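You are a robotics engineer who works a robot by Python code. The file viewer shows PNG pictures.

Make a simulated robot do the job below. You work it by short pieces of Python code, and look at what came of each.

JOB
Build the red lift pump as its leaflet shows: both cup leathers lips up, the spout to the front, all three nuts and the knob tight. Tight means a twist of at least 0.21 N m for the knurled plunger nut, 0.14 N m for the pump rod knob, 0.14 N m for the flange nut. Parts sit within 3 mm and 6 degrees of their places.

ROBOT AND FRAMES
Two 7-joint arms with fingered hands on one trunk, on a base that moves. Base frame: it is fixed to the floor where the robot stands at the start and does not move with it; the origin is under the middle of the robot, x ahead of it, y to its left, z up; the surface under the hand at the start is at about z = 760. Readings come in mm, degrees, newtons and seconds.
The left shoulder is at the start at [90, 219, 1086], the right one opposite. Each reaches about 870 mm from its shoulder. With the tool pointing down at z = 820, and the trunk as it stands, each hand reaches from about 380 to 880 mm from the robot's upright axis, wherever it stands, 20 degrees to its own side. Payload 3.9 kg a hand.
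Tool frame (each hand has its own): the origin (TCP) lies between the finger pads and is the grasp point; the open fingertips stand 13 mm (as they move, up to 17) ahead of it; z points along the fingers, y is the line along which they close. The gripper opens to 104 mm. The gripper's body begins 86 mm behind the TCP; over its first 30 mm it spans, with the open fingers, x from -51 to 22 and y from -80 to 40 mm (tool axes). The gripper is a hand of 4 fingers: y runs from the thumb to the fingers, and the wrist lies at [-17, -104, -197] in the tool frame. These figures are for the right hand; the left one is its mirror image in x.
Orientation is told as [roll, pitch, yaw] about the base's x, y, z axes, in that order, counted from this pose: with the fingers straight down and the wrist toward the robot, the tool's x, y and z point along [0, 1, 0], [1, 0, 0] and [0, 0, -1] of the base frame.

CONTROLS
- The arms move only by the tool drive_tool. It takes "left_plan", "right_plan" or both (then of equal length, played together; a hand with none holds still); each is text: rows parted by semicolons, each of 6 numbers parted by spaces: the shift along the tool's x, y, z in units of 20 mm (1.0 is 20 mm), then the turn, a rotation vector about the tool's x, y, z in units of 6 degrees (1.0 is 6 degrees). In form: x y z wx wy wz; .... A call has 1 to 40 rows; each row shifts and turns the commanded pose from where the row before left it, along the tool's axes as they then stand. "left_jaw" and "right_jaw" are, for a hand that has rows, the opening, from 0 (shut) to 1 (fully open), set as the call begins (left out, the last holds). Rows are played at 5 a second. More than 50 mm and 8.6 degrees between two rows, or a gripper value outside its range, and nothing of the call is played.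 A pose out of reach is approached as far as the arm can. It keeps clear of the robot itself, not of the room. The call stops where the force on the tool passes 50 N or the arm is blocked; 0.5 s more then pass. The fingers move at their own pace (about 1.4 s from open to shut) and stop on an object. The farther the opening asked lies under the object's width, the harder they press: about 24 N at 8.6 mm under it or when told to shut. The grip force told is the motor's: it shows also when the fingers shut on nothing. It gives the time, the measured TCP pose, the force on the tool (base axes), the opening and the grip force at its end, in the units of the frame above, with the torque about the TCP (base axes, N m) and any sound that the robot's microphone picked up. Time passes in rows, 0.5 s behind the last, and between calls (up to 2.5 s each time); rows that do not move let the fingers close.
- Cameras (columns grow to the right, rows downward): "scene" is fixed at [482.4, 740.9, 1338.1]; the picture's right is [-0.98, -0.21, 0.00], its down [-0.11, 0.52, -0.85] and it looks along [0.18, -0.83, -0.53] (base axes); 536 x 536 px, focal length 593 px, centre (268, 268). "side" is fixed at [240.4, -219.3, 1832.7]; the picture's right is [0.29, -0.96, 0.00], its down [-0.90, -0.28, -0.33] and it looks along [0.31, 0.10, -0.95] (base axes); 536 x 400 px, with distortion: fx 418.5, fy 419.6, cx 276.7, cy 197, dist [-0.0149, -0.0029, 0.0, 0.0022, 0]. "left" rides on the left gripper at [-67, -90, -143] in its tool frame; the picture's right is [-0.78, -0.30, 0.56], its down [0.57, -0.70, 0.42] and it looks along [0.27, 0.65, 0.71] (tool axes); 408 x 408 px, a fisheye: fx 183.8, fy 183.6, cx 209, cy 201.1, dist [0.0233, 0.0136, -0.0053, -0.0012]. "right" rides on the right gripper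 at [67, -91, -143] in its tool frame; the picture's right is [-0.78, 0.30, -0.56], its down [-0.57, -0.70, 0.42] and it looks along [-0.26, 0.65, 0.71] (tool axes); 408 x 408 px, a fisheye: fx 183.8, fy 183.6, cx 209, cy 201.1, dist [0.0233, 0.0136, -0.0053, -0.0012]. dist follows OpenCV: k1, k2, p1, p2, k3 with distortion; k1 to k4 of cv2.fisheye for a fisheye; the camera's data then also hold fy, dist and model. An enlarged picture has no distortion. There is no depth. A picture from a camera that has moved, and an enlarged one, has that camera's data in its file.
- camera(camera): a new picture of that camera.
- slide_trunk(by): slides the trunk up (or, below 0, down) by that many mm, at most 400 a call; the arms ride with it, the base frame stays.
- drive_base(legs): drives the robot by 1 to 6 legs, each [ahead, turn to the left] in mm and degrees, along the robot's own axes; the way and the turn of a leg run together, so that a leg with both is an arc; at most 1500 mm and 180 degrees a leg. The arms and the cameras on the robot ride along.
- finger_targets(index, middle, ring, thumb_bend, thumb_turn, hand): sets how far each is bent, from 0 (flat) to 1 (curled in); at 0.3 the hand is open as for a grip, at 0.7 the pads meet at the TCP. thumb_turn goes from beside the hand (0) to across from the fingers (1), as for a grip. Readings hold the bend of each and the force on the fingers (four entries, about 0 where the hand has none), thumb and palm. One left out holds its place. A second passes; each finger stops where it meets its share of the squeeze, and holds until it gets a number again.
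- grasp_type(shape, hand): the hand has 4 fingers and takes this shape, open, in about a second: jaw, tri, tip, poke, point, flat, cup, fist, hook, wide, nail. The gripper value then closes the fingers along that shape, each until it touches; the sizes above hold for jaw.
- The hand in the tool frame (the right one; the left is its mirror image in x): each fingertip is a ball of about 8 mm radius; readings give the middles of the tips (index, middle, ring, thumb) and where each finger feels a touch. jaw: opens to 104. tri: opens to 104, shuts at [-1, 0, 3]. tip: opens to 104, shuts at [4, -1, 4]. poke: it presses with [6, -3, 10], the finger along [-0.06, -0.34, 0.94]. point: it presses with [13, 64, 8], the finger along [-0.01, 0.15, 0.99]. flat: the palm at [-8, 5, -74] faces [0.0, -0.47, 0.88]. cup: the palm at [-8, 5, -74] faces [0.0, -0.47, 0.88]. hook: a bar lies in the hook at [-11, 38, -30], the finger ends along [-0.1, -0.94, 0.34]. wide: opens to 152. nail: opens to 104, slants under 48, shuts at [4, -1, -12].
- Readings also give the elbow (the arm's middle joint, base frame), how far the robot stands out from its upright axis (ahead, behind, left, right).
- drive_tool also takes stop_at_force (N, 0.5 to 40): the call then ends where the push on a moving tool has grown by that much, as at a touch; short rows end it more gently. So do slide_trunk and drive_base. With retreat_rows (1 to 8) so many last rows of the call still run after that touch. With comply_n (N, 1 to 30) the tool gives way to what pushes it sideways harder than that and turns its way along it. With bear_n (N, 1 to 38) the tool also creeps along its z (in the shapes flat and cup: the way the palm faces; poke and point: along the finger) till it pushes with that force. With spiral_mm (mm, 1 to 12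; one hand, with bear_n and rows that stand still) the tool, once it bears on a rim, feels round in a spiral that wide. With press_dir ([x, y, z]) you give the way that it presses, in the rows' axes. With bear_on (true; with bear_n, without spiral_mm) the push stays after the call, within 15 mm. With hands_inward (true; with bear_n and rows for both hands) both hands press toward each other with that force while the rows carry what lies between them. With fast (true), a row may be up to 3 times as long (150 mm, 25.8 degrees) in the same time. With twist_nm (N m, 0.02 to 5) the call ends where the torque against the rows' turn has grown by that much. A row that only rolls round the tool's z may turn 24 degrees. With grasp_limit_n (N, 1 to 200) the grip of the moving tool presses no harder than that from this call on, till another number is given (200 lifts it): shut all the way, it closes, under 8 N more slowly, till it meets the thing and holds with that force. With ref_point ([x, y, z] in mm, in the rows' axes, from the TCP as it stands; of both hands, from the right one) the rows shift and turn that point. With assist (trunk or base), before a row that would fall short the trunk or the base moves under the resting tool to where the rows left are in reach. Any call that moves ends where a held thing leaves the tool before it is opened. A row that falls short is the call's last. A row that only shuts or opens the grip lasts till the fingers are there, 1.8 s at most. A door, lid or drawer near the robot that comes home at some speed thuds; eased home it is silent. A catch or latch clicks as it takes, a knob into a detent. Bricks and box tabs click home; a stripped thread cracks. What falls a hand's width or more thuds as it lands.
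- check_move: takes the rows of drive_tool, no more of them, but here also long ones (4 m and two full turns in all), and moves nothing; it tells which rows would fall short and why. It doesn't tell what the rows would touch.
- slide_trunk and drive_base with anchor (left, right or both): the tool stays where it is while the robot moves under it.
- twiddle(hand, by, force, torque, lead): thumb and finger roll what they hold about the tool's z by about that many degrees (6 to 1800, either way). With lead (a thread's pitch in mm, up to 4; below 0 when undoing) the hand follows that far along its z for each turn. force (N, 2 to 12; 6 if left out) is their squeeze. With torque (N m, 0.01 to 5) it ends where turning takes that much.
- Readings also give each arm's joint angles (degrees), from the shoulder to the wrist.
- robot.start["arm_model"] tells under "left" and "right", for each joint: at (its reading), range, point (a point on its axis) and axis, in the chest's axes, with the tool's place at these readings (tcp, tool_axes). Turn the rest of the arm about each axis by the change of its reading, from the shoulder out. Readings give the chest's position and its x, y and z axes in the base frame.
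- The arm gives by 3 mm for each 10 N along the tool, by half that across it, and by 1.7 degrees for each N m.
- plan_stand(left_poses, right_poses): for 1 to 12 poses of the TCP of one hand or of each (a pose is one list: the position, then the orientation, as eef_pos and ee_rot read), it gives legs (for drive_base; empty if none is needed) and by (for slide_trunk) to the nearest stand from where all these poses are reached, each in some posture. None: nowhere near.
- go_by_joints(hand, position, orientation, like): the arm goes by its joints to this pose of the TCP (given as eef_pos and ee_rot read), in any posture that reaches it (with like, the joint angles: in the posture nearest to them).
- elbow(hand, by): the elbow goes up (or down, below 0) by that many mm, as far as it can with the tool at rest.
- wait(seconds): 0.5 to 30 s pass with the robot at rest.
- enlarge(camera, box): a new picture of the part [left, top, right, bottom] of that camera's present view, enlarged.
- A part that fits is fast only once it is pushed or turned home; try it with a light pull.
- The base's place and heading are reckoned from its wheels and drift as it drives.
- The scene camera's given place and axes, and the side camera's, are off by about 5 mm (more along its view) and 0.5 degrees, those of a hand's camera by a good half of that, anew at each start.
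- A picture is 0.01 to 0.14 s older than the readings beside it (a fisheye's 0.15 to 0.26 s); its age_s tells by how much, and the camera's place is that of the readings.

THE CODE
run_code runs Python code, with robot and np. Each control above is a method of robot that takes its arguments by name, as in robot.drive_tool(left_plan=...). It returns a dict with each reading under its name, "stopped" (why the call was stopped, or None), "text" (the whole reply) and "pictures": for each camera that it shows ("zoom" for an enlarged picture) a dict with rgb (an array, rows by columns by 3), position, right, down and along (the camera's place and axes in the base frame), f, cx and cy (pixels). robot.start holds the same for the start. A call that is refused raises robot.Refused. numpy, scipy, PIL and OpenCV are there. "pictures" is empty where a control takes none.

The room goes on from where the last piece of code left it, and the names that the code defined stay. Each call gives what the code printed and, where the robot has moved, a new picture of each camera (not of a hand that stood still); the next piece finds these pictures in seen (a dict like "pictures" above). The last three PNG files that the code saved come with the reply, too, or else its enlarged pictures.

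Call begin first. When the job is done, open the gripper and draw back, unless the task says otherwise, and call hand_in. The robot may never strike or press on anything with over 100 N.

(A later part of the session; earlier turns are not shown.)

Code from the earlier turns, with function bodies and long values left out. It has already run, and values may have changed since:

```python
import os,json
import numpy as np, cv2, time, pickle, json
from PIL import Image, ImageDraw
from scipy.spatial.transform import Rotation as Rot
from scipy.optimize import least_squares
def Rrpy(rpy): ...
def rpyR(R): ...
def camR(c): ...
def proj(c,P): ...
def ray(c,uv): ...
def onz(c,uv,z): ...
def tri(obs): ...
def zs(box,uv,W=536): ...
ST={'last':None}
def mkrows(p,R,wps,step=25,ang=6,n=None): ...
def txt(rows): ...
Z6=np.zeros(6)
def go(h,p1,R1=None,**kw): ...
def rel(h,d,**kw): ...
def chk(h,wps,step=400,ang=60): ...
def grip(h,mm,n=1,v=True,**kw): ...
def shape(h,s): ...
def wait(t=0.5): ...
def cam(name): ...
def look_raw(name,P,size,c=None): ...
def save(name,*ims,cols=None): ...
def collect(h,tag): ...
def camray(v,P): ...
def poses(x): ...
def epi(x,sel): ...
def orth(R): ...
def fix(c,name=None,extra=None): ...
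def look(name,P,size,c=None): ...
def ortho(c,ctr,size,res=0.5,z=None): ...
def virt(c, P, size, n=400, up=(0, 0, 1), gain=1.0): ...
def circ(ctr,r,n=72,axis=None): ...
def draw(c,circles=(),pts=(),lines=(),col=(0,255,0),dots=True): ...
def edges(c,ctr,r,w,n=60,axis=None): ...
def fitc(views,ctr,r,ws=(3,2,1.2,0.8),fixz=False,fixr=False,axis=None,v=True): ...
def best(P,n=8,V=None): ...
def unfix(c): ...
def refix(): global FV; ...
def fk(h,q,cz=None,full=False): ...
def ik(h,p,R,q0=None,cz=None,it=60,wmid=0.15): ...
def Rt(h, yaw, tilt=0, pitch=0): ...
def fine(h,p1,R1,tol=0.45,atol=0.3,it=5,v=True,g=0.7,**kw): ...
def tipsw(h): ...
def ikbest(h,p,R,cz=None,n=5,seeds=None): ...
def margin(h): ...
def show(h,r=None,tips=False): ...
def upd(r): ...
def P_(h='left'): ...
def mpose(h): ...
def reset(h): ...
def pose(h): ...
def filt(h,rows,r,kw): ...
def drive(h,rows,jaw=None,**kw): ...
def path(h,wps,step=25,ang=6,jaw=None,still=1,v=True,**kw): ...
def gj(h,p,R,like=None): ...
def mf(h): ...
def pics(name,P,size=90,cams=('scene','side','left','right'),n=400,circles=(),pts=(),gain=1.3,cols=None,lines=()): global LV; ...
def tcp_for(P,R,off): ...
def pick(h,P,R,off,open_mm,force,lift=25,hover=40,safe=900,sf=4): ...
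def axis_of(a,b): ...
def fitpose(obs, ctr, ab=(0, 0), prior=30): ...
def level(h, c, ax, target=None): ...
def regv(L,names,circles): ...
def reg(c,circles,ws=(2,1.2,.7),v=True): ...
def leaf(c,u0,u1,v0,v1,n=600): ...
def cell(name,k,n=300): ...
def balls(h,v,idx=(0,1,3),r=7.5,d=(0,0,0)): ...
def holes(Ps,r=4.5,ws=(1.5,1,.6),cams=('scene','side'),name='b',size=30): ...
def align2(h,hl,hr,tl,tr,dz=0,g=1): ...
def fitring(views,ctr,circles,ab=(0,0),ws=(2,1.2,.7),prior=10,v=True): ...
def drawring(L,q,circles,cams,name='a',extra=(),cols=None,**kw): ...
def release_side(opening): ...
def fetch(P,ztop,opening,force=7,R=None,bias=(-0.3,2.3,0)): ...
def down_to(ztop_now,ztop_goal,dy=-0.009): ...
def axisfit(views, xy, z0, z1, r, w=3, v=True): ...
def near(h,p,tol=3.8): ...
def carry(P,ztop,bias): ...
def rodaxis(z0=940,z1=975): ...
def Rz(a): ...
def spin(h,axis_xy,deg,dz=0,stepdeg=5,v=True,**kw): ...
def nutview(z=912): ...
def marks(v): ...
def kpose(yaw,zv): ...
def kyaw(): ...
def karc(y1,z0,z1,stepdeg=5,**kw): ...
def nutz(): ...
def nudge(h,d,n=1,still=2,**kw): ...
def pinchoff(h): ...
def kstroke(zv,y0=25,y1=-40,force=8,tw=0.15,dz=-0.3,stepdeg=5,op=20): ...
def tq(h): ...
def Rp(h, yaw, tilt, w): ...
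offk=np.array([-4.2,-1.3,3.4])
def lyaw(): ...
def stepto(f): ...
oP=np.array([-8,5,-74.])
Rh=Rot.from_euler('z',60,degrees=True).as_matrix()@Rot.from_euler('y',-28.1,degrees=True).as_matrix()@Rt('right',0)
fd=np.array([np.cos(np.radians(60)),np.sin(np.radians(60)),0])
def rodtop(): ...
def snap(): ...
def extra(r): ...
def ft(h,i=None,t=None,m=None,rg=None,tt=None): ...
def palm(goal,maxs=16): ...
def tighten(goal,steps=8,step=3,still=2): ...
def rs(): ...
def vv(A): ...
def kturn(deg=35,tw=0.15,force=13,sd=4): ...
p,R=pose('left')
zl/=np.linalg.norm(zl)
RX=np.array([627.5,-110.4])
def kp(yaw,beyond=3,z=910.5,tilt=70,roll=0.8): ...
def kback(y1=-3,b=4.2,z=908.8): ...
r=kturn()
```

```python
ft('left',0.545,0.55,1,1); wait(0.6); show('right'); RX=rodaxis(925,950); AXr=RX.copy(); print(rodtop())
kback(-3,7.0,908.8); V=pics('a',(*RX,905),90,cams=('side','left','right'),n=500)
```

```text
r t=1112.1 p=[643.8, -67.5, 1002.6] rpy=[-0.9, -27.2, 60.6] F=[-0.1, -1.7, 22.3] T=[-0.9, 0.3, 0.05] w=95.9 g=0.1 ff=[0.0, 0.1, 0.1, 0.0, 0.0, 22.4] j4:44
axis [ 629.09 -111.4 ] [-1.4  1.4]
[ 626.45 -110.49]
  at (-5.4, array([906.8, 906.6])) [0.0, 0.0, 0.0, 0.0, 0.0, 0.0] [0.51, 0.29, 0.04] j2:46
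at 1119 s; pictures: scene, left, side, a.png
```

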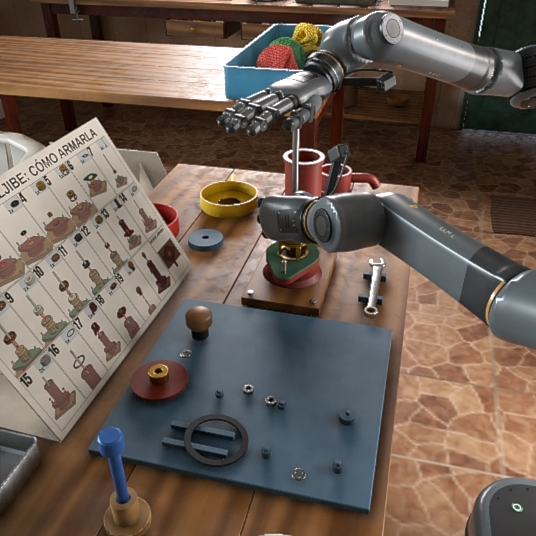

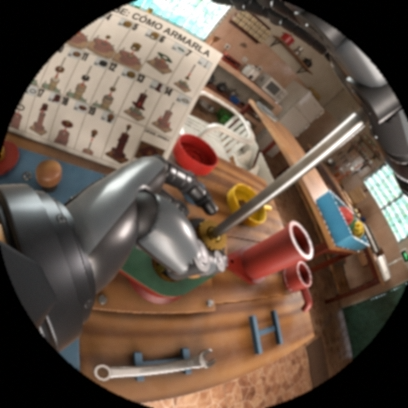

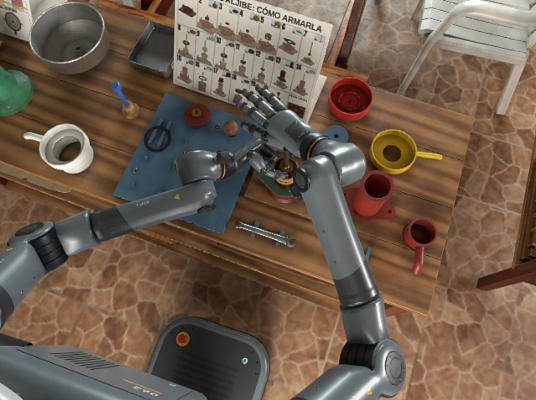

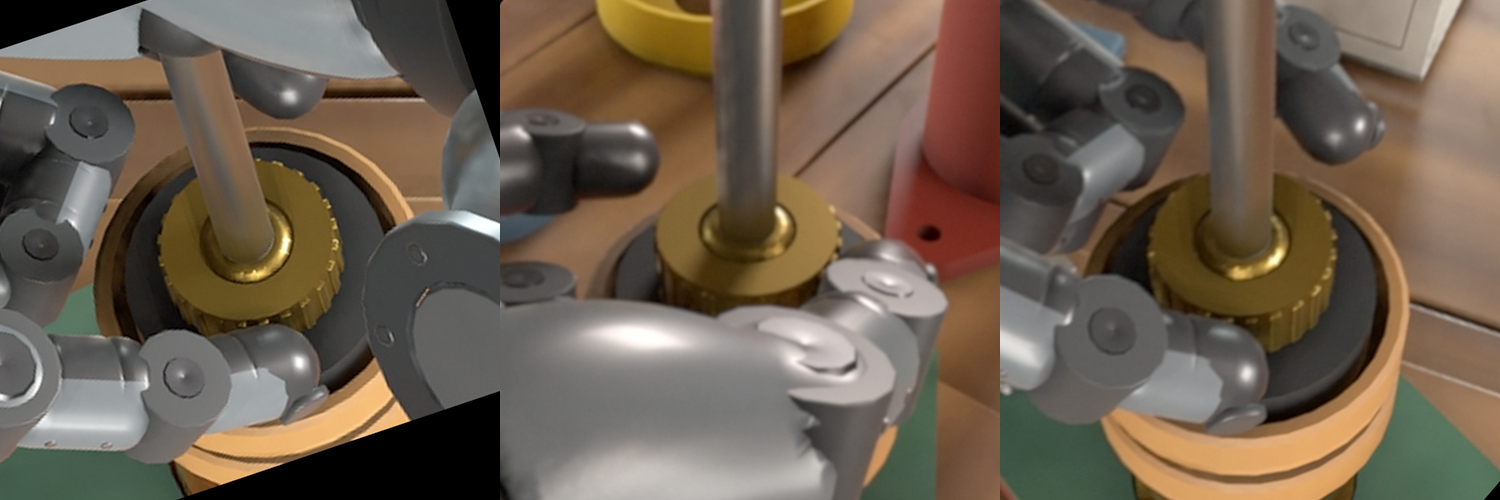

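```python
def nutxy():
    d=look('side',(*RX,912),70)
    q=fitring([d],(*RX,914.1),[(8.4,0)],ws=(2,1.2,.7),prior=0.3,v=False); 
    c=d['position']; t=(914.1-c[2])/(q[2]-c[2]); P=c+(q[:3]-c)*t
    return P[:2],d
P,d=nutxy(); print(P)
RX=P; AXr=RX.copy()
p,R=kp(-3,7.5,909.8); go('left',p+[-0.8,0,0],R,step=2,still=2)
print(pinchoff('left'),np.linalg.norm(tipsw('left')[[0,3],:2]-RX,axis=1))
V=pics('a',(*RX,905),90,cams=('side','left','right'),n=500,circles=[((*RX,914.1),8.4),((*RX,914.1),16)])
```

```text
[ 627.22 -111.31]
l t=1123.5 p=[627.6, -114.0, 905.8] rpy=[-69.0, 11.4, 3.4] F=[-0.1, -0.9, -0.2] T=[0.0, -0.03, -0.02] w=42.8 g=0.0 ff=[0.0, 0.0, 0.0, 0.0, 0.1, 0.0] j2:46
(-6.2, array([907.8, 907.8])) [30.24 27.88]
at 1124 s; pictures: scene, side, a.png
```

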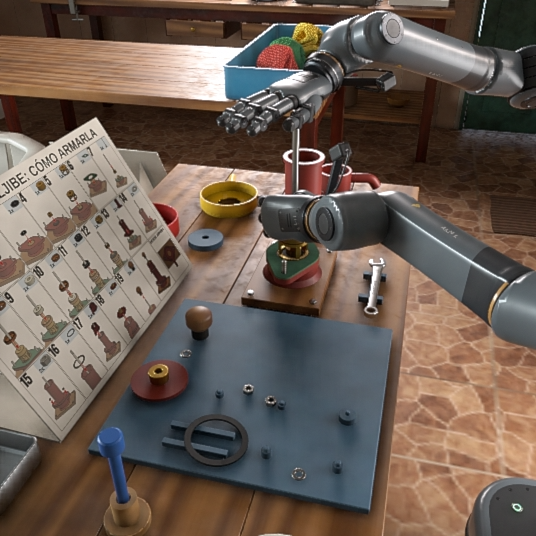

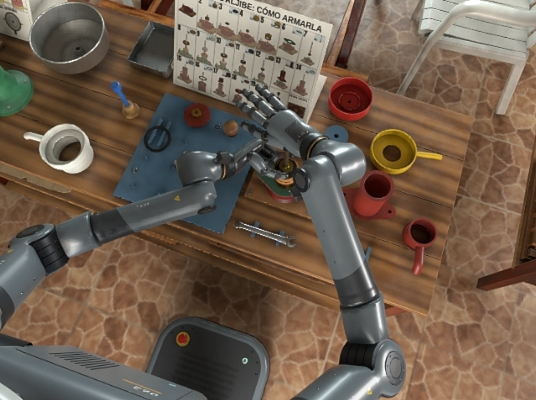

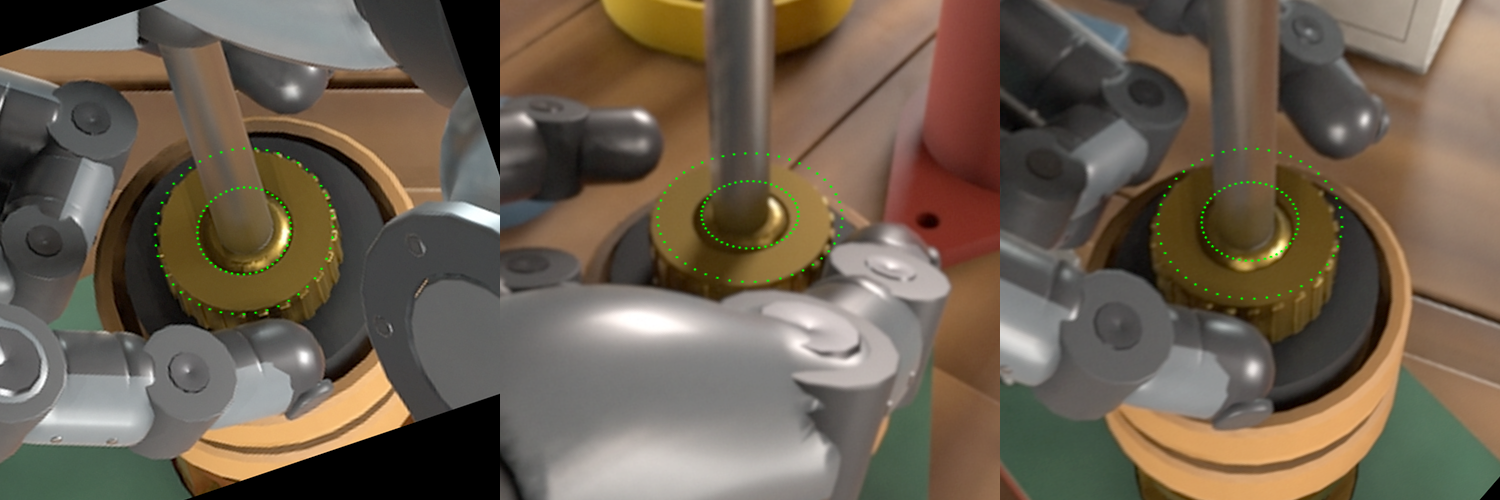

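```python
def handbias(V,nl,ui,ut):
    N=np.r_[RX,914.1]; mp,mR=mpose('left'); T=mp+np.array(ST['last']['left_fingertips'])@mR.T
    def dist(c,uv,P):
        d=ray(c,uv); d=d/np.linalg.norm(d); x=P-c['position']; return x-d*(x@d)
    f=lambda e: np.r_[dist(V['vleft'],nl,N-e),dist(V['vside'],ui,T[0]+e),dist(V['vside'],ut,T[3]+e)]
    s=least_squares(f,np.zeros(3)); print('bias',s.x,'res',np.abs(s.fun).max(),'tips',T[[0,3]]+s.x); return s.x,T+s.x
e,T=handbias(V,(742-500,222),(293,72),(283,360))
print(mpose('left')[0],pose('left')[0],np.linalg.norm(T[[0,3],:2]-RX,axis=1))
save('a',draw(V['vside'],[],[T[0],T[3]]) if False else balls(V['vside'],T[[0,3]]) if False else V['vside'])
import inspect; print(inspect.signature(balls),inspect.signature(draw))
```

```text
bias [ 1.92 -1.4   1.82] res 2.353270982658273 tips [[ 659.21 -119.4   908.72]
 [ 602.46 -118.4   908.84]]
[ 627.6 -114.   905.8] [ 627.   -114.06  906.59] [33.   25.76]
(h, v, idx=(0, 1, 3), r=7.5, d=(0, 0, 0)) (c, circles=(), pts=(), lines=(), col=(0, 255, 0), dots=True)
at 1124 s; pictures: a.png
```

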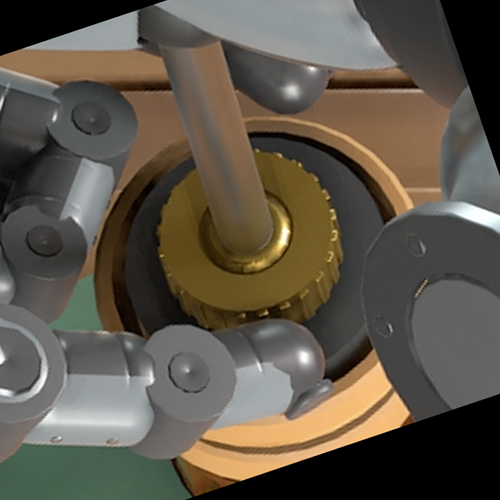

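```python
nudge('left',(-2.6,0.3,0.2),still=2)
r=ft('left',0.615,0.615); print(r['left_finger forces'],r['left_contact_force'])
r=grip('left',15,n=2,v=False,grasp_limit_n=14); print('  grip',r['left_finger forces'],mf('left'),pinchoff('left'),r.get('left_touch'))
AXr=RX-np.array([1.9,-1.0])
tighten(0.31,8,4,still=2)
V=pics('a',(*RX,905),90,cams=('side','left','right'),n=500)
```

```text
[1.1, 0.0, 0.0, 0.0, 3.3, 0.0] [-1.0, -0.7, 0.3]
  grip [4.9, 0.0, 0.0, 0.0, 5.5, 0.1] [-1.0, -1.33, -0.28] (-6.5, array([908.9, 908.7])) [[-7.2, 14.5, 2.8], None, None, [1.2, -13.8, 0.8]]
yaw=-8 T=0.004 F=[-0.51, -1.78, 0.05] wL=25.0 g=6.1 [5.2, 0.1, 0.1, 0.0, 5.7, 0.0] (-6.7, array([908.9, 908.4])) FR=[0.4, -1.3, 23.0] TR=-0.01 j2:50
at 1127 s; pictures: scene, left, side, a.png
```

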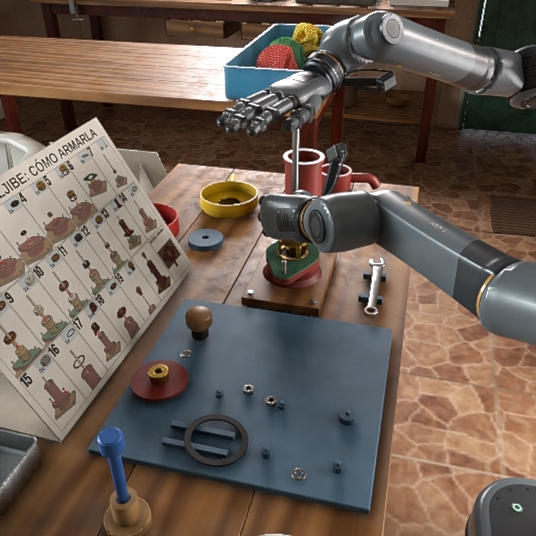

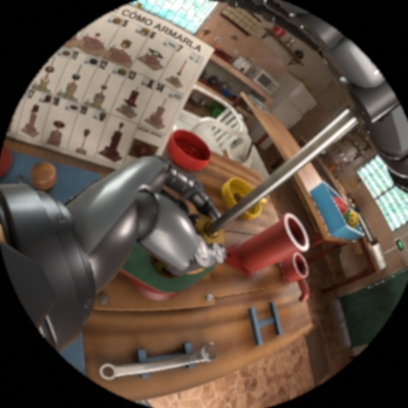

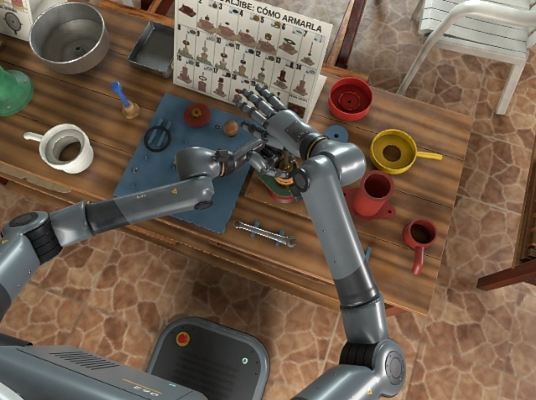

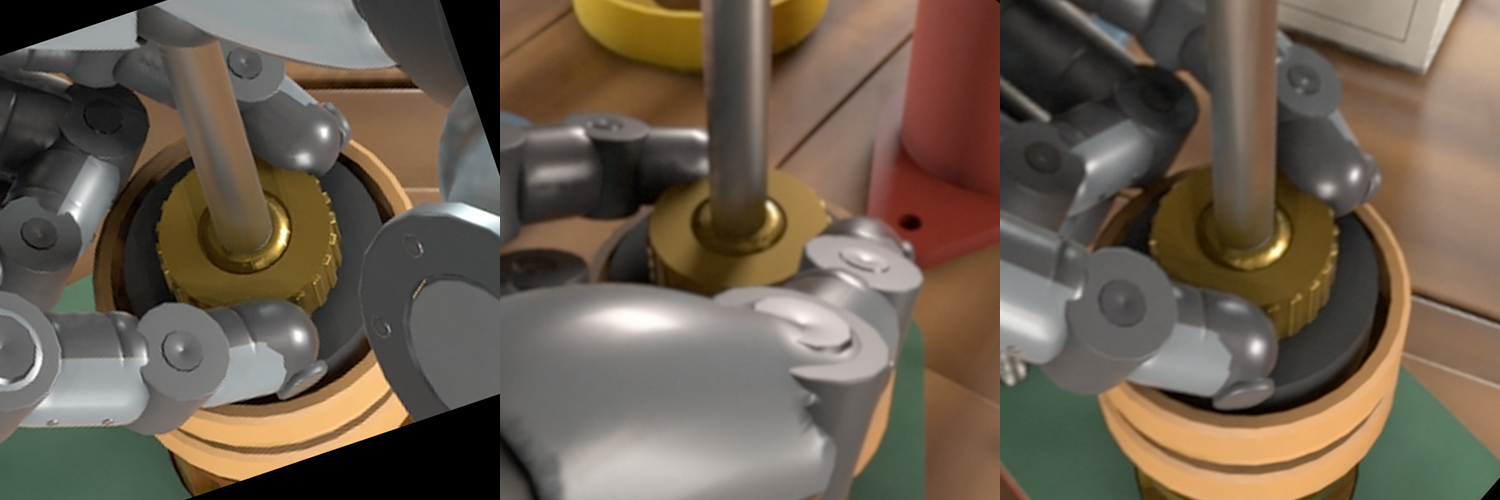

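```python
def tighten(goal,steps=8,step=3,still=2,fmin=3):
    for i in range(steps):
        r=spin('left',AXr,-step,dz=-0.012,v=False,still=still)
        t=tq('left'); print(f"yaw={lyaw():.0f} T={t} F={mf('left')} wL={r['left_gripper_width']} g={r['left_finger_force']} {r['left_finger forces']} {pinchoff('left')} FR={r['right_contact_force']} TR={r['right_torque'][2]} {margin('left')}")
        if r['stopped'] or t>=goal or np.linalg.norm(mf('left'))>8 or r['left_finger forces'][0]<fmin or r['left_gripper_width']<18: break
tighten(0.2,5,6)
V=pics('a',(*RX,905),90,cams=('side','left','right'),n=500)
```

```text
yaw=-14 T=0.043 F=[-1.29, -2.32, -0.23] wL=24.6 g=13.9 [9.3, 0.0, 0.1, 0.1, 9.9, 0.0] (-7.2, array([908.7, 907.8])) FR=[1.2, 0.0, 22.5] TR=0.02 j2:57
yaw=-20 T=0.005 F=[-0.72, -2.44, 0.1] wL=22.8 g=13.9 [12.2, 0.0, 0.0, 0.0, 11.9, 0.0] (-7.2, array([908.6, 907.7])) FR=[-0.3, -0.8, 21.9] TR=0.0 j2:55
yaw=-26 T=0.049 F=[-0.13, -2.78, 0.05] wL=22.7 g=13.5 [12.7, 0.1, 0.1, 0.0, 11.9, 0.1] (-7.2, array([908.5, 907.6])) FR=[0.3, -0.3, 22.4] TR=-0.01 j2:50
yaw=-32 T=0.024 F=[0.08, -3.32, 0.54] wL=22.6 g=13.8 [13.2, 0.1, 0.0, 0.0, 11.6, 0.0] (-7.5, array([908.7, 907.8])) FR=[-0.4, 0.5, 22.1] TR=0.0 j2:45
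yaw=-38 T=0.007 F=[-1.16, -2.14, 1.05] wL=22.5 g=13.7 [12.4, 0.0, 0.0, 0.0, 12.1, 0.0] (-7.7, array([908.8, 907.9])) FR=[0.4, -0.8, 21.8] TR=0.02 j2:40
at 1132 s; pictures: scene, left, side, a.png
```

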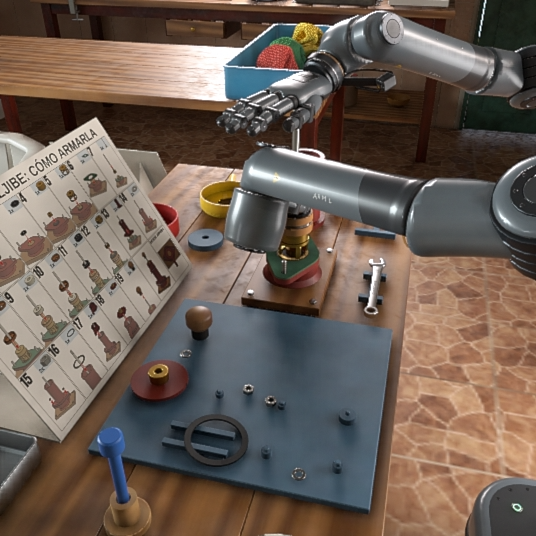

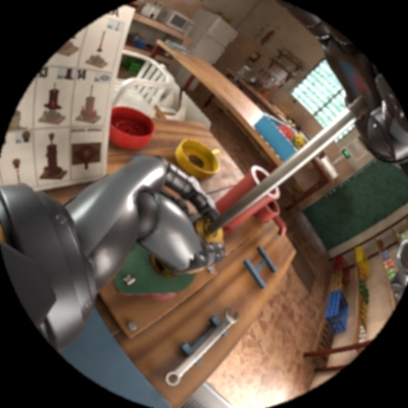

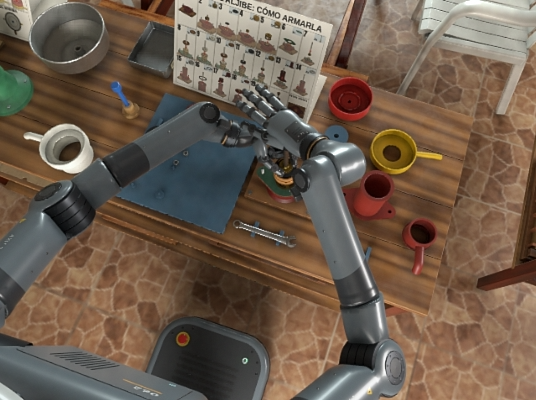

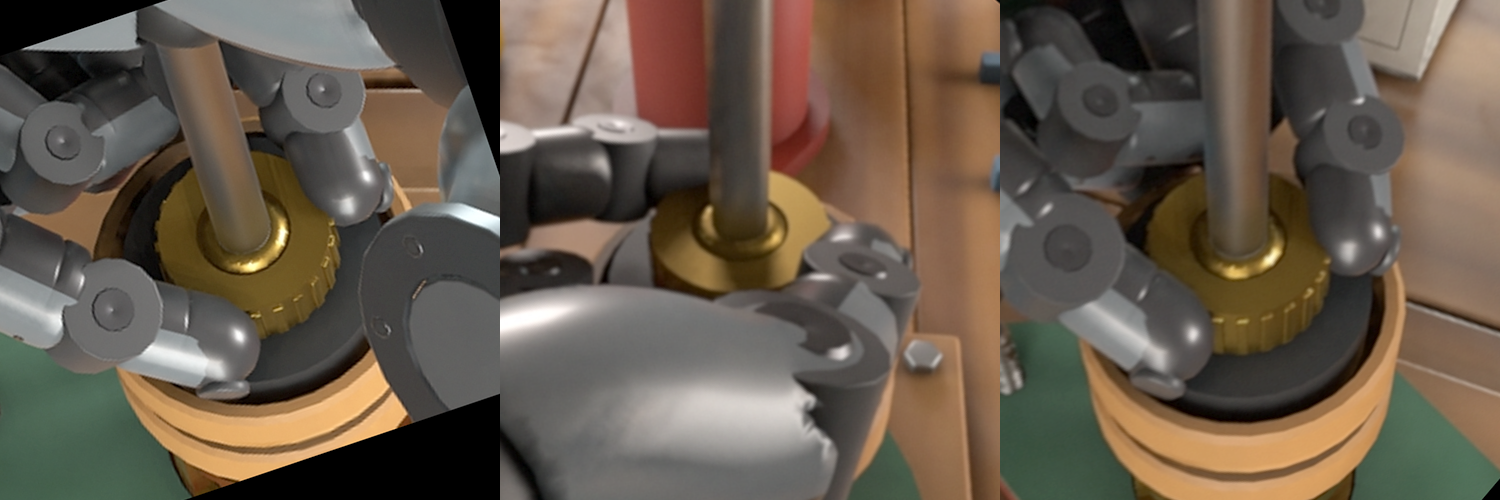

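```python
def kst(goal=0.14,n=5,step=7):
    ft('left',0.555,0.565,1,1)
    spin('left',AXr,-3-lyaw(),dz=0,stepdeg=5,v=False,still=2)
    print('  at',pinchoff('left'),mf('left'),ST['last']['left_finger forces'])
    ft('left',0.63,0.63); r=grip('left',15,n=3,v=False,grasp_limit_n=14); print('  grip',r['left_finger forces'],mf('left'),pinchoff('left'))
    tighten(goal,n,step)
    return tq('left')>=goal or ST['last']['left_finger forces'][0]<5 or np.linalg.norm(mf('left'))>7
for i in range(2):
    if kst(): break
V=pics('a',(*RX,905),90,cams=('side','left','right'),n=500)
```

```text
at (-6.1, array([908.5, 909.6])) [0.52, 0.58, -0.33] [0.1, 0.0, 0.0, 0.0, 0.0, 0.0]
  grip [7.6, 0.0, 0.1, 0.0, 9.1, 0.1] [-1.08, -0.89, 1.08] (-6.4, array([908.7, 907.4]))
yaw=-12 T=0.034 F=[-1.24, -3.42, 0.74] wL=16.8 g=5.8 [3.4, 0.0, 0.0, 0.0, 5.6, 0.1] (-7.2, array([909.5, 907.4])) FR=[0.4, 0.4, 22.4] TR=0.06 j2:53
at 1139 s; pictures: scene, left, side, a.png
```

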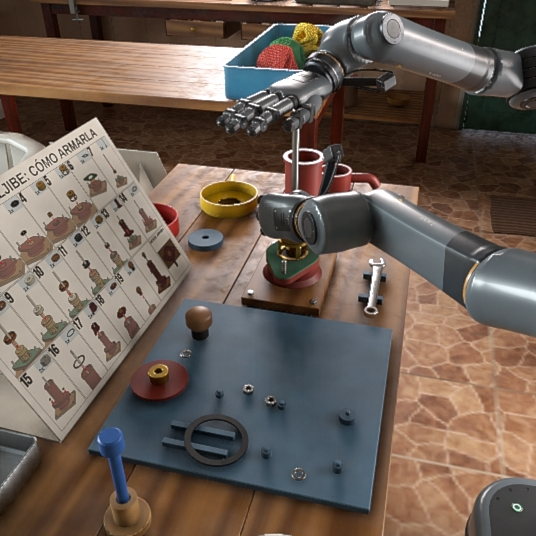

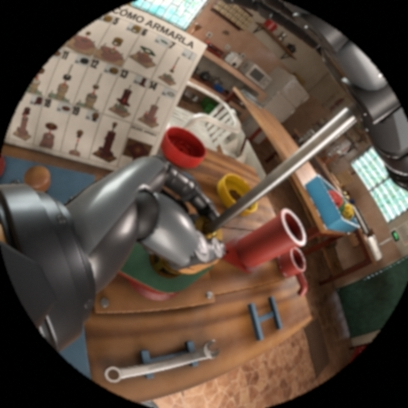

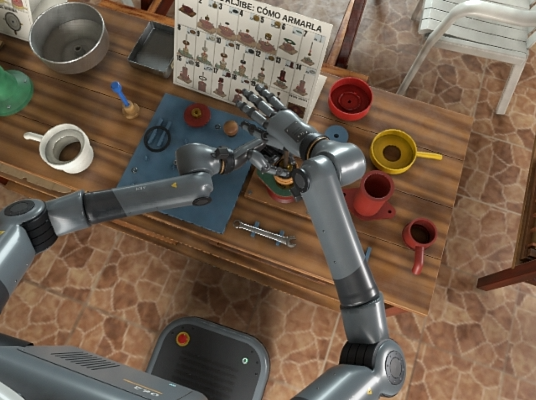

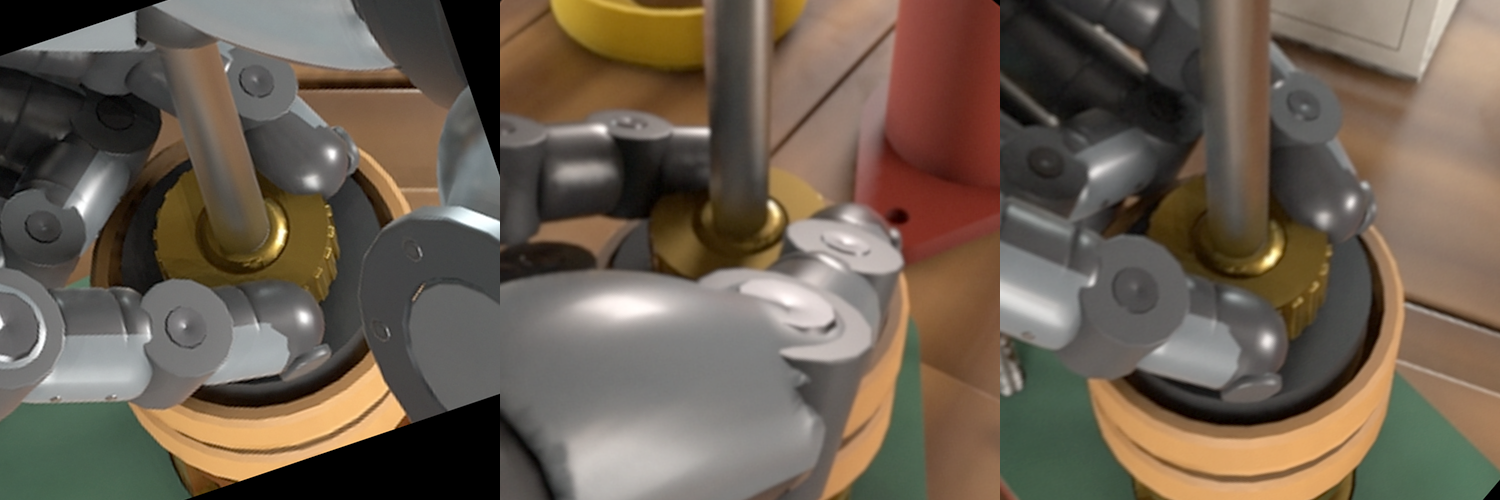

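```python
ft('left',0.6,0.6,1,1); ft('left',0.54,0.55,1,1); show('left'); show('right')
p,R=pose('left'); zl=R[:,2].copy(); zl[2]=0; zl/=np.linalg.norm(zl)
path('left',[(p-zl*25+[0,0,4],R),(p-zl*70+[0,0,10],R)],step=10,v=False)
path('left',[(p-zl*160+[0,0,20],R),((560,230,920),R)],step=25,v=False)
RX=rodaxis(925,950); print(nutz()[0]); show('right')
s=look('scene',(*RX,905),70); d=look('side',(*RX,905),80); c=look('right',(*RX,905),80)
for r_,z_ in ((15.9,914),(8.4,914),(24,901.8),(29.5,898)):
    fitc([s,d],(*RX,z_),r_,ws=(1.2,.8,.5))
save('a',draw(virt(s,(*RX,905),65,700,gain=1.4),[((*RX,914),16),((*RX,901.8),16),((*RX,901.8),24),((*RX,898),30)]),virt(c,(*RX,905),70,700,gain=1.5))
```

```text
l t=1141.3 p=[624.6, -114.3, 906.4] rpy=[-68.9, 11.1, -3.2] F=[0.6, -0.5, -0.8] T=[0.0, -0.02, 0.0] w=42.9 g=0.0 ff=[0.0, 0.0, 0.1, 0.0, 0.0, 0.1] j2:53
r t=1141.3 p=[643.3, -68.5, 1002.3] rpy=[-1.1, -27.3, 60.5] F=[0.5, -1.2, 22.3] T=[-0.97, 0.31, 0.04] w=95.9 g=0.2 ff=[0.0, 0.0, 0.0, 0.0, 0.1, 22.3] j4:44
axis [ 626.71 -111.3 ] [ 0.5  -0.15]
901.65
r t=1146.4 p=[643.4, -68.4, 1002.3] rpy=[-1.0, -27.2, 60.5] F=[0.1, 0.0, 22.2] T=[-0.97, 0.31, 0.02] w=95.9 g=0.1 ff=[0.0, 0.1, 0.1, 0.0, 0.0, 22.5] j4:44
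fit [ 626.71 -111.25  914.4    15.57] n 91 med 0.09
fit [ 626.86 -110.72  914.66    8.23] n 90 med 0.08
fit [ 626.15 -111.03  901.48   23.95] n 90 med 0.12
fit [ 626.48 -111.64  897.35   29.6 ] n 71 med 0.11
at 1146 s; pictures: scene, left, side, a.png
```

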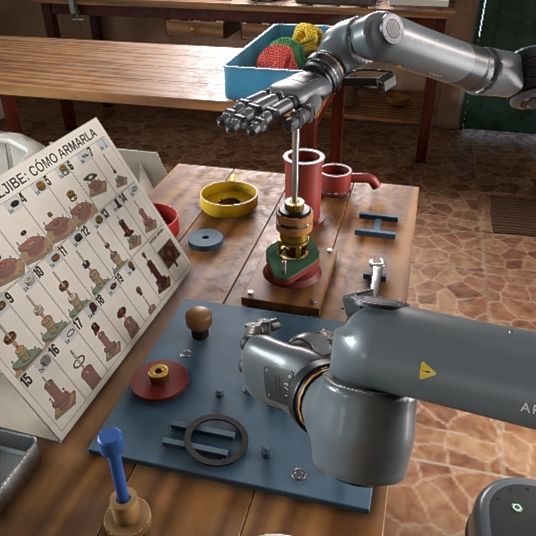

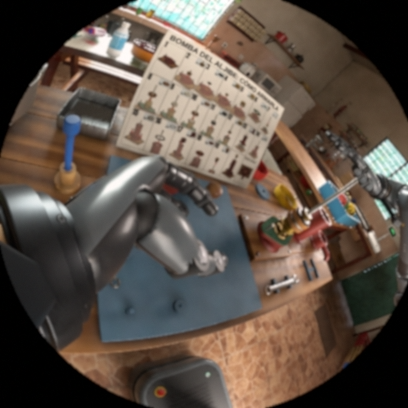

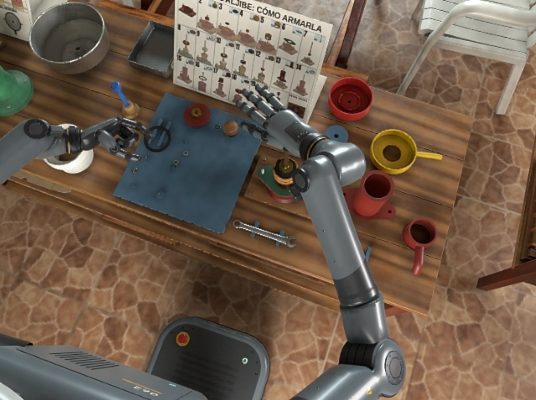

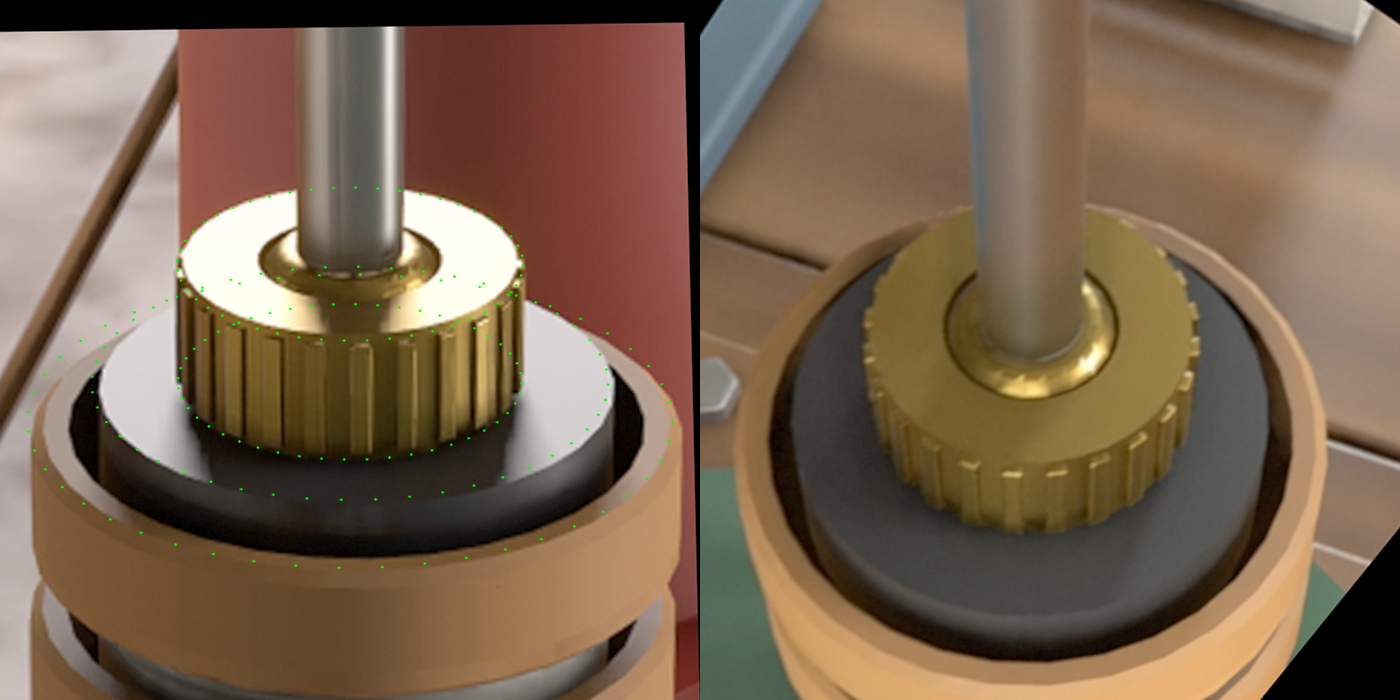

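```python
import glob
fs=sorted(glob.glob('pics/*zoom.png'),key=lambda f:int(os.path.basename(f).split('_')[0])); print(len(fs),fs[-5:])
im=Image.open(fs[-3]); print(im.size,{k:str(v)[:300] for k,v in im.info.items()})
```

```text
851 ['pics/2383_zoom.png', 'pics/2385_zoom.png', 'pics/2387_zoom.png', 'pics/2389_zoom.png', 'pics/2391_zoom.png']
(536, 536) {}
at 1146 s; pictures: none, as the robot has not moved
```

```python
def L_(n): return np.array(Image.open(f'pics/{n}_zoom.png').convert('RGB'))
ids=[int(os.path.basename(f).split('_')[0]) for f in fs]
cand=[i for i in ids if i>=2000 and Image.open(f'pics/{i}_zoom.png').size==(536,536)]
th=[]
for i in cand:
    a=cv2.resize(L_(i),(134,134)); cv2.putText(a,str(i),(2,14),0,0.5,(0,255,0),1); th.append(a)
save('a',*th,cols=12)
```

```text
at 1146 s; pictures: a.png
```

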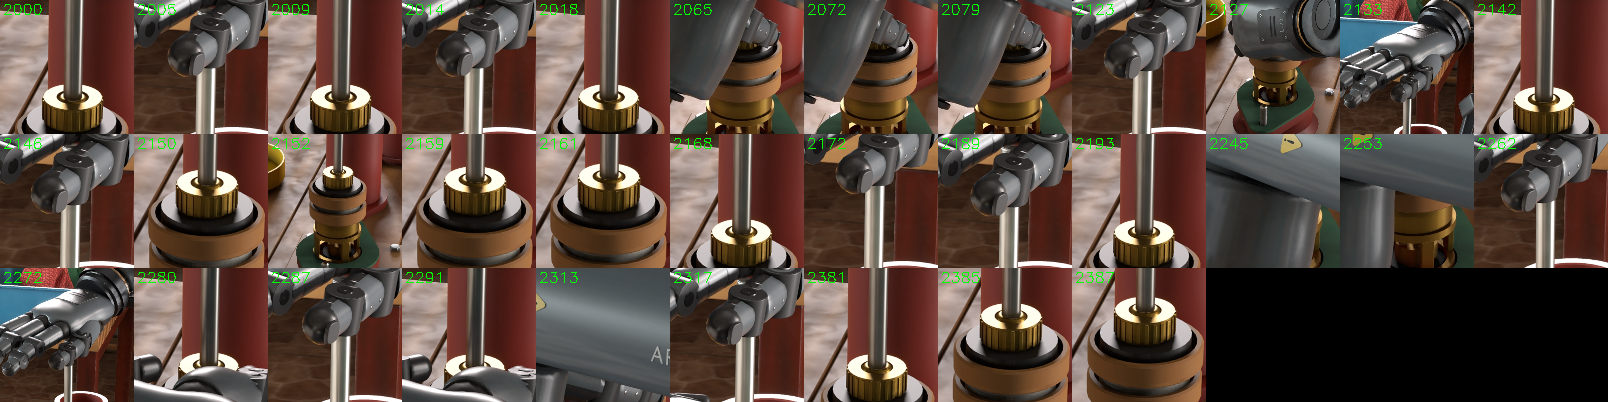

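```python
out=[]
for i in (2018,2193,2381):
    a=L_(i); g=a.astype(float)
    # rod centre column
    row=g[250:300].mean(0); redness=row[:,0]-row[:,1]; xs=np.where(redness[200:400]<12)[0]+200; cx=(xs.min()+xs.max())/2
    crop=cv2.getRectSubPix(a,(260,220),(cx,425)); out.append(cv2.resize(crop,None,fx=2.3,fy=2.3,interpolation=cv2.INTER_CUBIC))
    col=g[:,int(cx)-6:int(cx)+7].mean(1); yl=col[:,0]-col[:,2]; lum=col.sum(1)
    print(i,cx); print(' yellowness',np.round(yl[388:425]).astype(int).tolist()); print(' lum',np.round(lum[388:460]).astype(int).tolist())
save('a',*out)
```

```text
2018 302.5
 yellowness [22, 22, 23, 23, 22, 22, 22, 22, 22, 21, 21, 20, 22, 27, 35, 42, 46, 45, 43, 42, 46, 50, 53, 54, 53, 53, 50, 47, 43, 40, 38, 38, 38, 38, 39, 38, 38]
 lum [114, 108, 105, 100, 96, 91, 90, 83, 78, 74, 69, 58, 48, 78, 132, 191, 222, 192, 117, 74, 104, 131, 136, 136, 131, 126, 125, 118, 106, 97, 95, 98, 97, 98, 100, 101, 104, 103, 103, 102, 100, 99, 99, 100, 101, 102, 103, 101, 102, 100, 99, 101, 109, 115, 114, 111, 111, 110, 107, 105, 107, 110, 108, 104, 101, 101, 100, 99, 100, 100, 100, 100]
2193 299.5
 yellowness [21, 21, 21, 21, 21, 21, 21, 21, 21, 21, 22, 21, 19, 19, 22, 29, 38, 42, 42, 42, 43, 46, 50, 53, 54, 54, 53, 53, 51, 51, 50, 48, 46, 43, 40, 39, 38]
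 lum [119, 115, 113, 109, 106, 104, 101, 101, 98, 91, 83, 80, 83, 74, 63, 104, 169, 192, 159, 121, 103, 101, 118, 133, 134, 130, 127, 123, 120, 119, 117, 113, 108, 102, 97, 91, 91, 94, 95, 96, 100, 101, 102, 101, 100, 99, 97, 98, 99, 101, 101, 102, 101, 101, 99, 98, 102, 107, 112, 114, 115, 112, 113, 117, 130, 138, 134, 121, 116, 117, 118, 119]
2381 303.0
 yellowness [20, 20, 19, 20, 20, 20, 20, 20, 20, 21, 20, 19, 18, 18, 20, 25, 30, 34, 36, 38, 41, 46, 51, 56, 58, 57, 56, 54, 53, 52, 51, 51, 50, 50, 48, 45, 41]
 lum [129, 124, 121, 117, 115, 112, 110, 108, 108, 103, 96, 93, 93, 87, 79, 96, 123, 136, 124, 104, 89, 97, 127, 148, 148, 143, 137, 130, 127, 122, 120, 118, 117, 114, 113, 106, 96, 88, 87, 90, 92, 93, 95, 97, 97, 98, 97, 97, 97, 96, 96, 98, 98, 97, 99, 99, 97, 94, 98, 101, 107, 111, 111, 108, 108, 113, 129, 146, 148, 141, 134, 128]
at 1146 s; pictures: a.png
```

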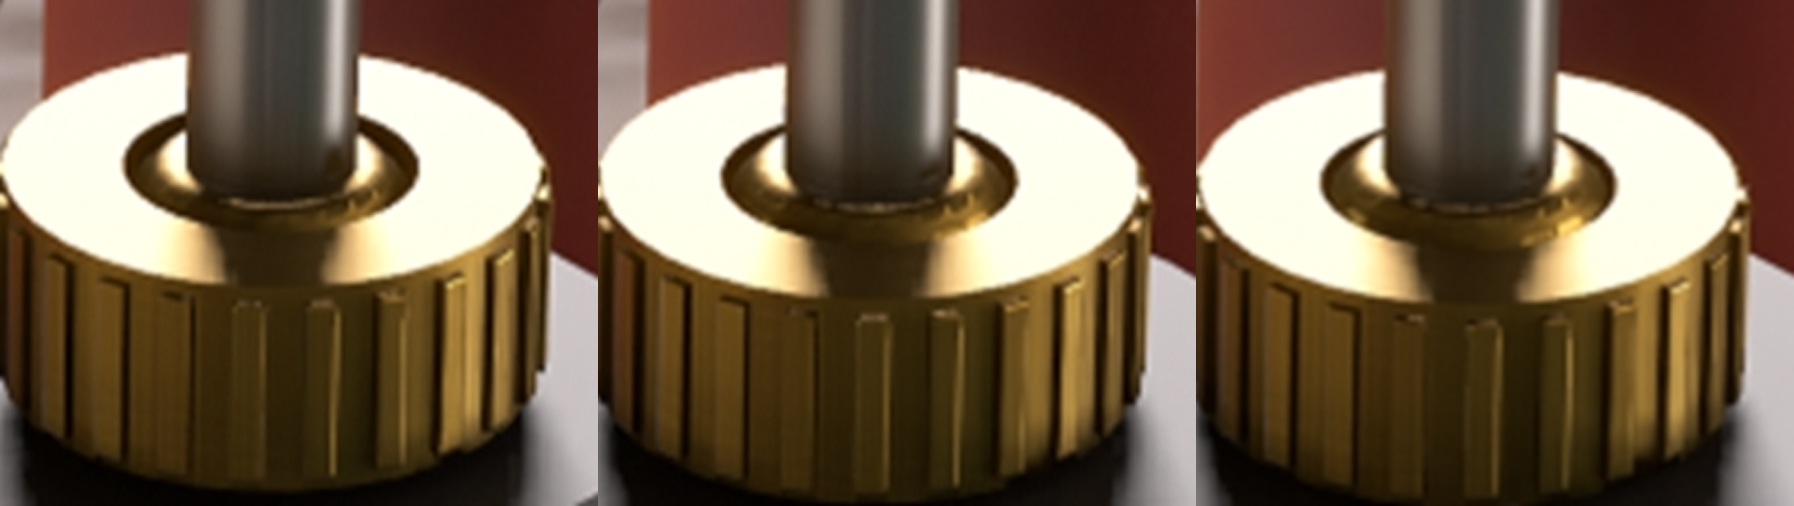

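```python
RX=np.array([626.7,-111.3]); BI=np.array([1.9,-1.0,1.5])  # true = reading + BI
def kp(yaw,beyond=3,z=910.5,tilt=67,roll=0.5):
    R=Rz(yaw)@Rot.from_euler('y',roll,degrees=True).as_matrix()@Rp('left',0,tilt,28); zf_=R[:,2].copy(); zf_[2]=0; zf_/=np.linalg.norm(zf_)
    return tcp_for(np.r_[RX,z]+zf_*beyond-BI,R,offk),R
AXr=RX-BI[:2]
path('left',[kp(-3,-130,950),kp(-3,-55,920)],step=20,v=False)
path('left',[kp(-3,-25,915),kp(-3,6.5,910.3)],step=6,still=2)
print(pinchoff('left'),np.linalg.norm(tipsw('left')[[0,3],:2]-AXr,axis=1)); show('right')
V=pics('a',(*RX,905),90,cams=('side','left','right'),n=500,circles=[((*RX,914),8.4),((*RX,914),16)])
```

```text
l t=1152.8 p=[626.5, -111.3, 908.4] rpy=[-66.0, 10.5, 3.5] F=[0.7, 0.2, 0.5] T=[-0.03, -0.01, -0.03] w=42.8 g=0.0 ff=[0.0, 0.1, 0.0, 0.1, 0.0, 0.0] j2:48
(-5.1, array([908.2, 908.1])) [32.05 27.65]
r t=1152.8 p=[643.3, -68.3, 1002.2] rpy=[-1.1, -27.2, 60.5] F=[0.3, -1.1, 22.4] T=[-0.96, 0.35, 0.0] w=95.9 g=0.1 ff=[0.1, 0.1, 0.0, 0.1, 0.1, 22.2] j4:44
at 1153 s; pictures: scene, left, side, a.png
```

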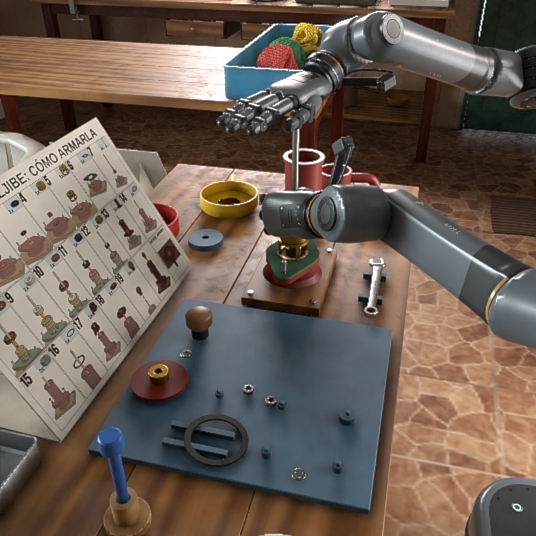

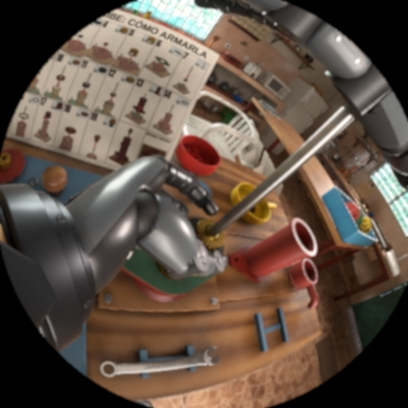

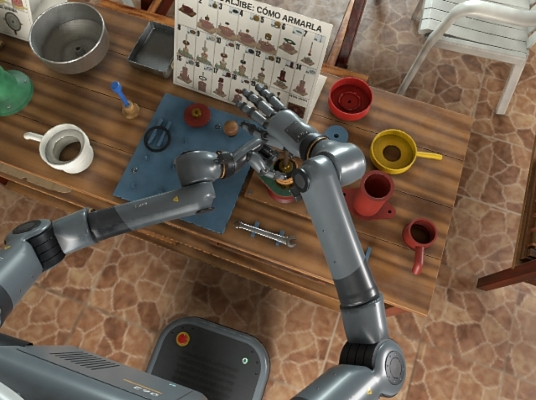

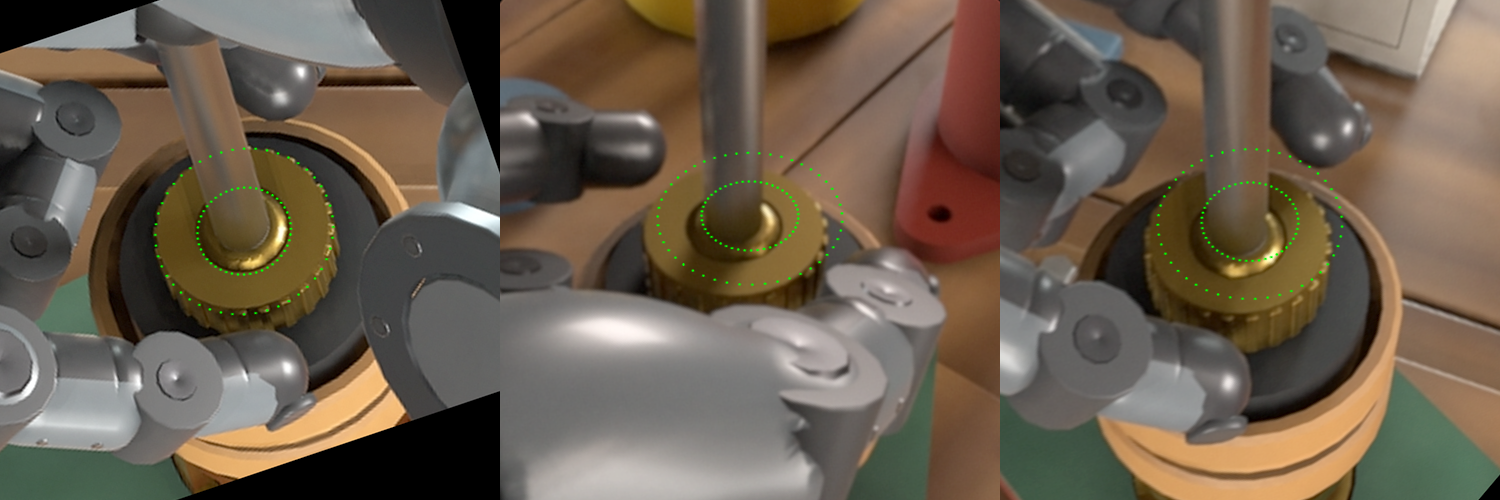

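```python
nudge('left',(-1.8,-1.8,0),still=2)
AXr=RX-BI[:2]+np.array([-0.3,0])
def kclose(force,op=14):
    ft('left',0.615,0.615); r=grip('left',op,n=4,v=False,grasp_limit_n=force); print('  grip',r['left_gripper_width'],r['left_finger_force'],r['left_finger forces'],mf('left'),pinchoff('left'))
def kopen():
    ft('left',0.555,0.565,1,1)
    spin('left',AXr,-3-lyaw(),dz=0,stepdeg=5,v=False,still=2)
    print('  at',pinchoff('left'),mf('left'),ST['last']['left_finger forces'])
kclose(9); tighten(0.14,5,7)
V=pics('a',(*RX,905),90,cams=('side','left','right'),n=500)
```

```text
grip 24.0 9.1 [7.6, 0.0, 0.1, 0.1, 6.8, 0.0] [0.59, -1.13, 0.12] (-6.9, array([908.6, 907.3]))
yaw=-11 T=0.038 F=[0.98, -1.63, 0.34] wL=24.1 g=9.1 [8.1, 0.0, 0.0, 0.0, 6.4, 0.1] (-7.2, array([908.5, 908.4])) FR=[0.2, -0.1, 21.9] TR=-0.02 j2:54
yaw=-18 T=0.006 F=[0.27, -1.36, 0.52] wL=24.5 g=8.4 [7.6, 0.0, 0.0, 0.1, 7.3, 0.1] (-7.6, array([908.4, 908.2])) FR=[0.2, 0.3, 22.9] TR=0.0 j2:58
yaw=-26 T=0.033 F=[0.78, -2.58, 0.64] wL=24.8 g=9.3 [8.0, 0.0, 0.1, 0.0, 6.8, 0.0] (-7.7, array([908.3, 906.9])) FR=[-0.6, -0.2, 22.6] TR=0.06 j2:53
yaw=-33 T=0.053 F=[1.8, -0.22, 2.5] wL=22.9 g=8.5 [7.0, 0.0, 0.0, 0.1, 4.7, 0.0] (-7.8, array([909. , 908.1])) FR=[0.0, -0.6, 21.6] TR=0.0 j2:47
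yaw=-36 T=0.013 F=[-2.01, -3.21, 0.64] wL=22.2 g=8.9 [5.6, 0.0, 0.1, 0.0, 5.2, 0.0] (-8.1, array([910.6, 908.9])) FR=[0.8, 0.2, 22.9] TR=0.05 j2:41
at 1161 s; pictures: scene, left, side, a.png
```

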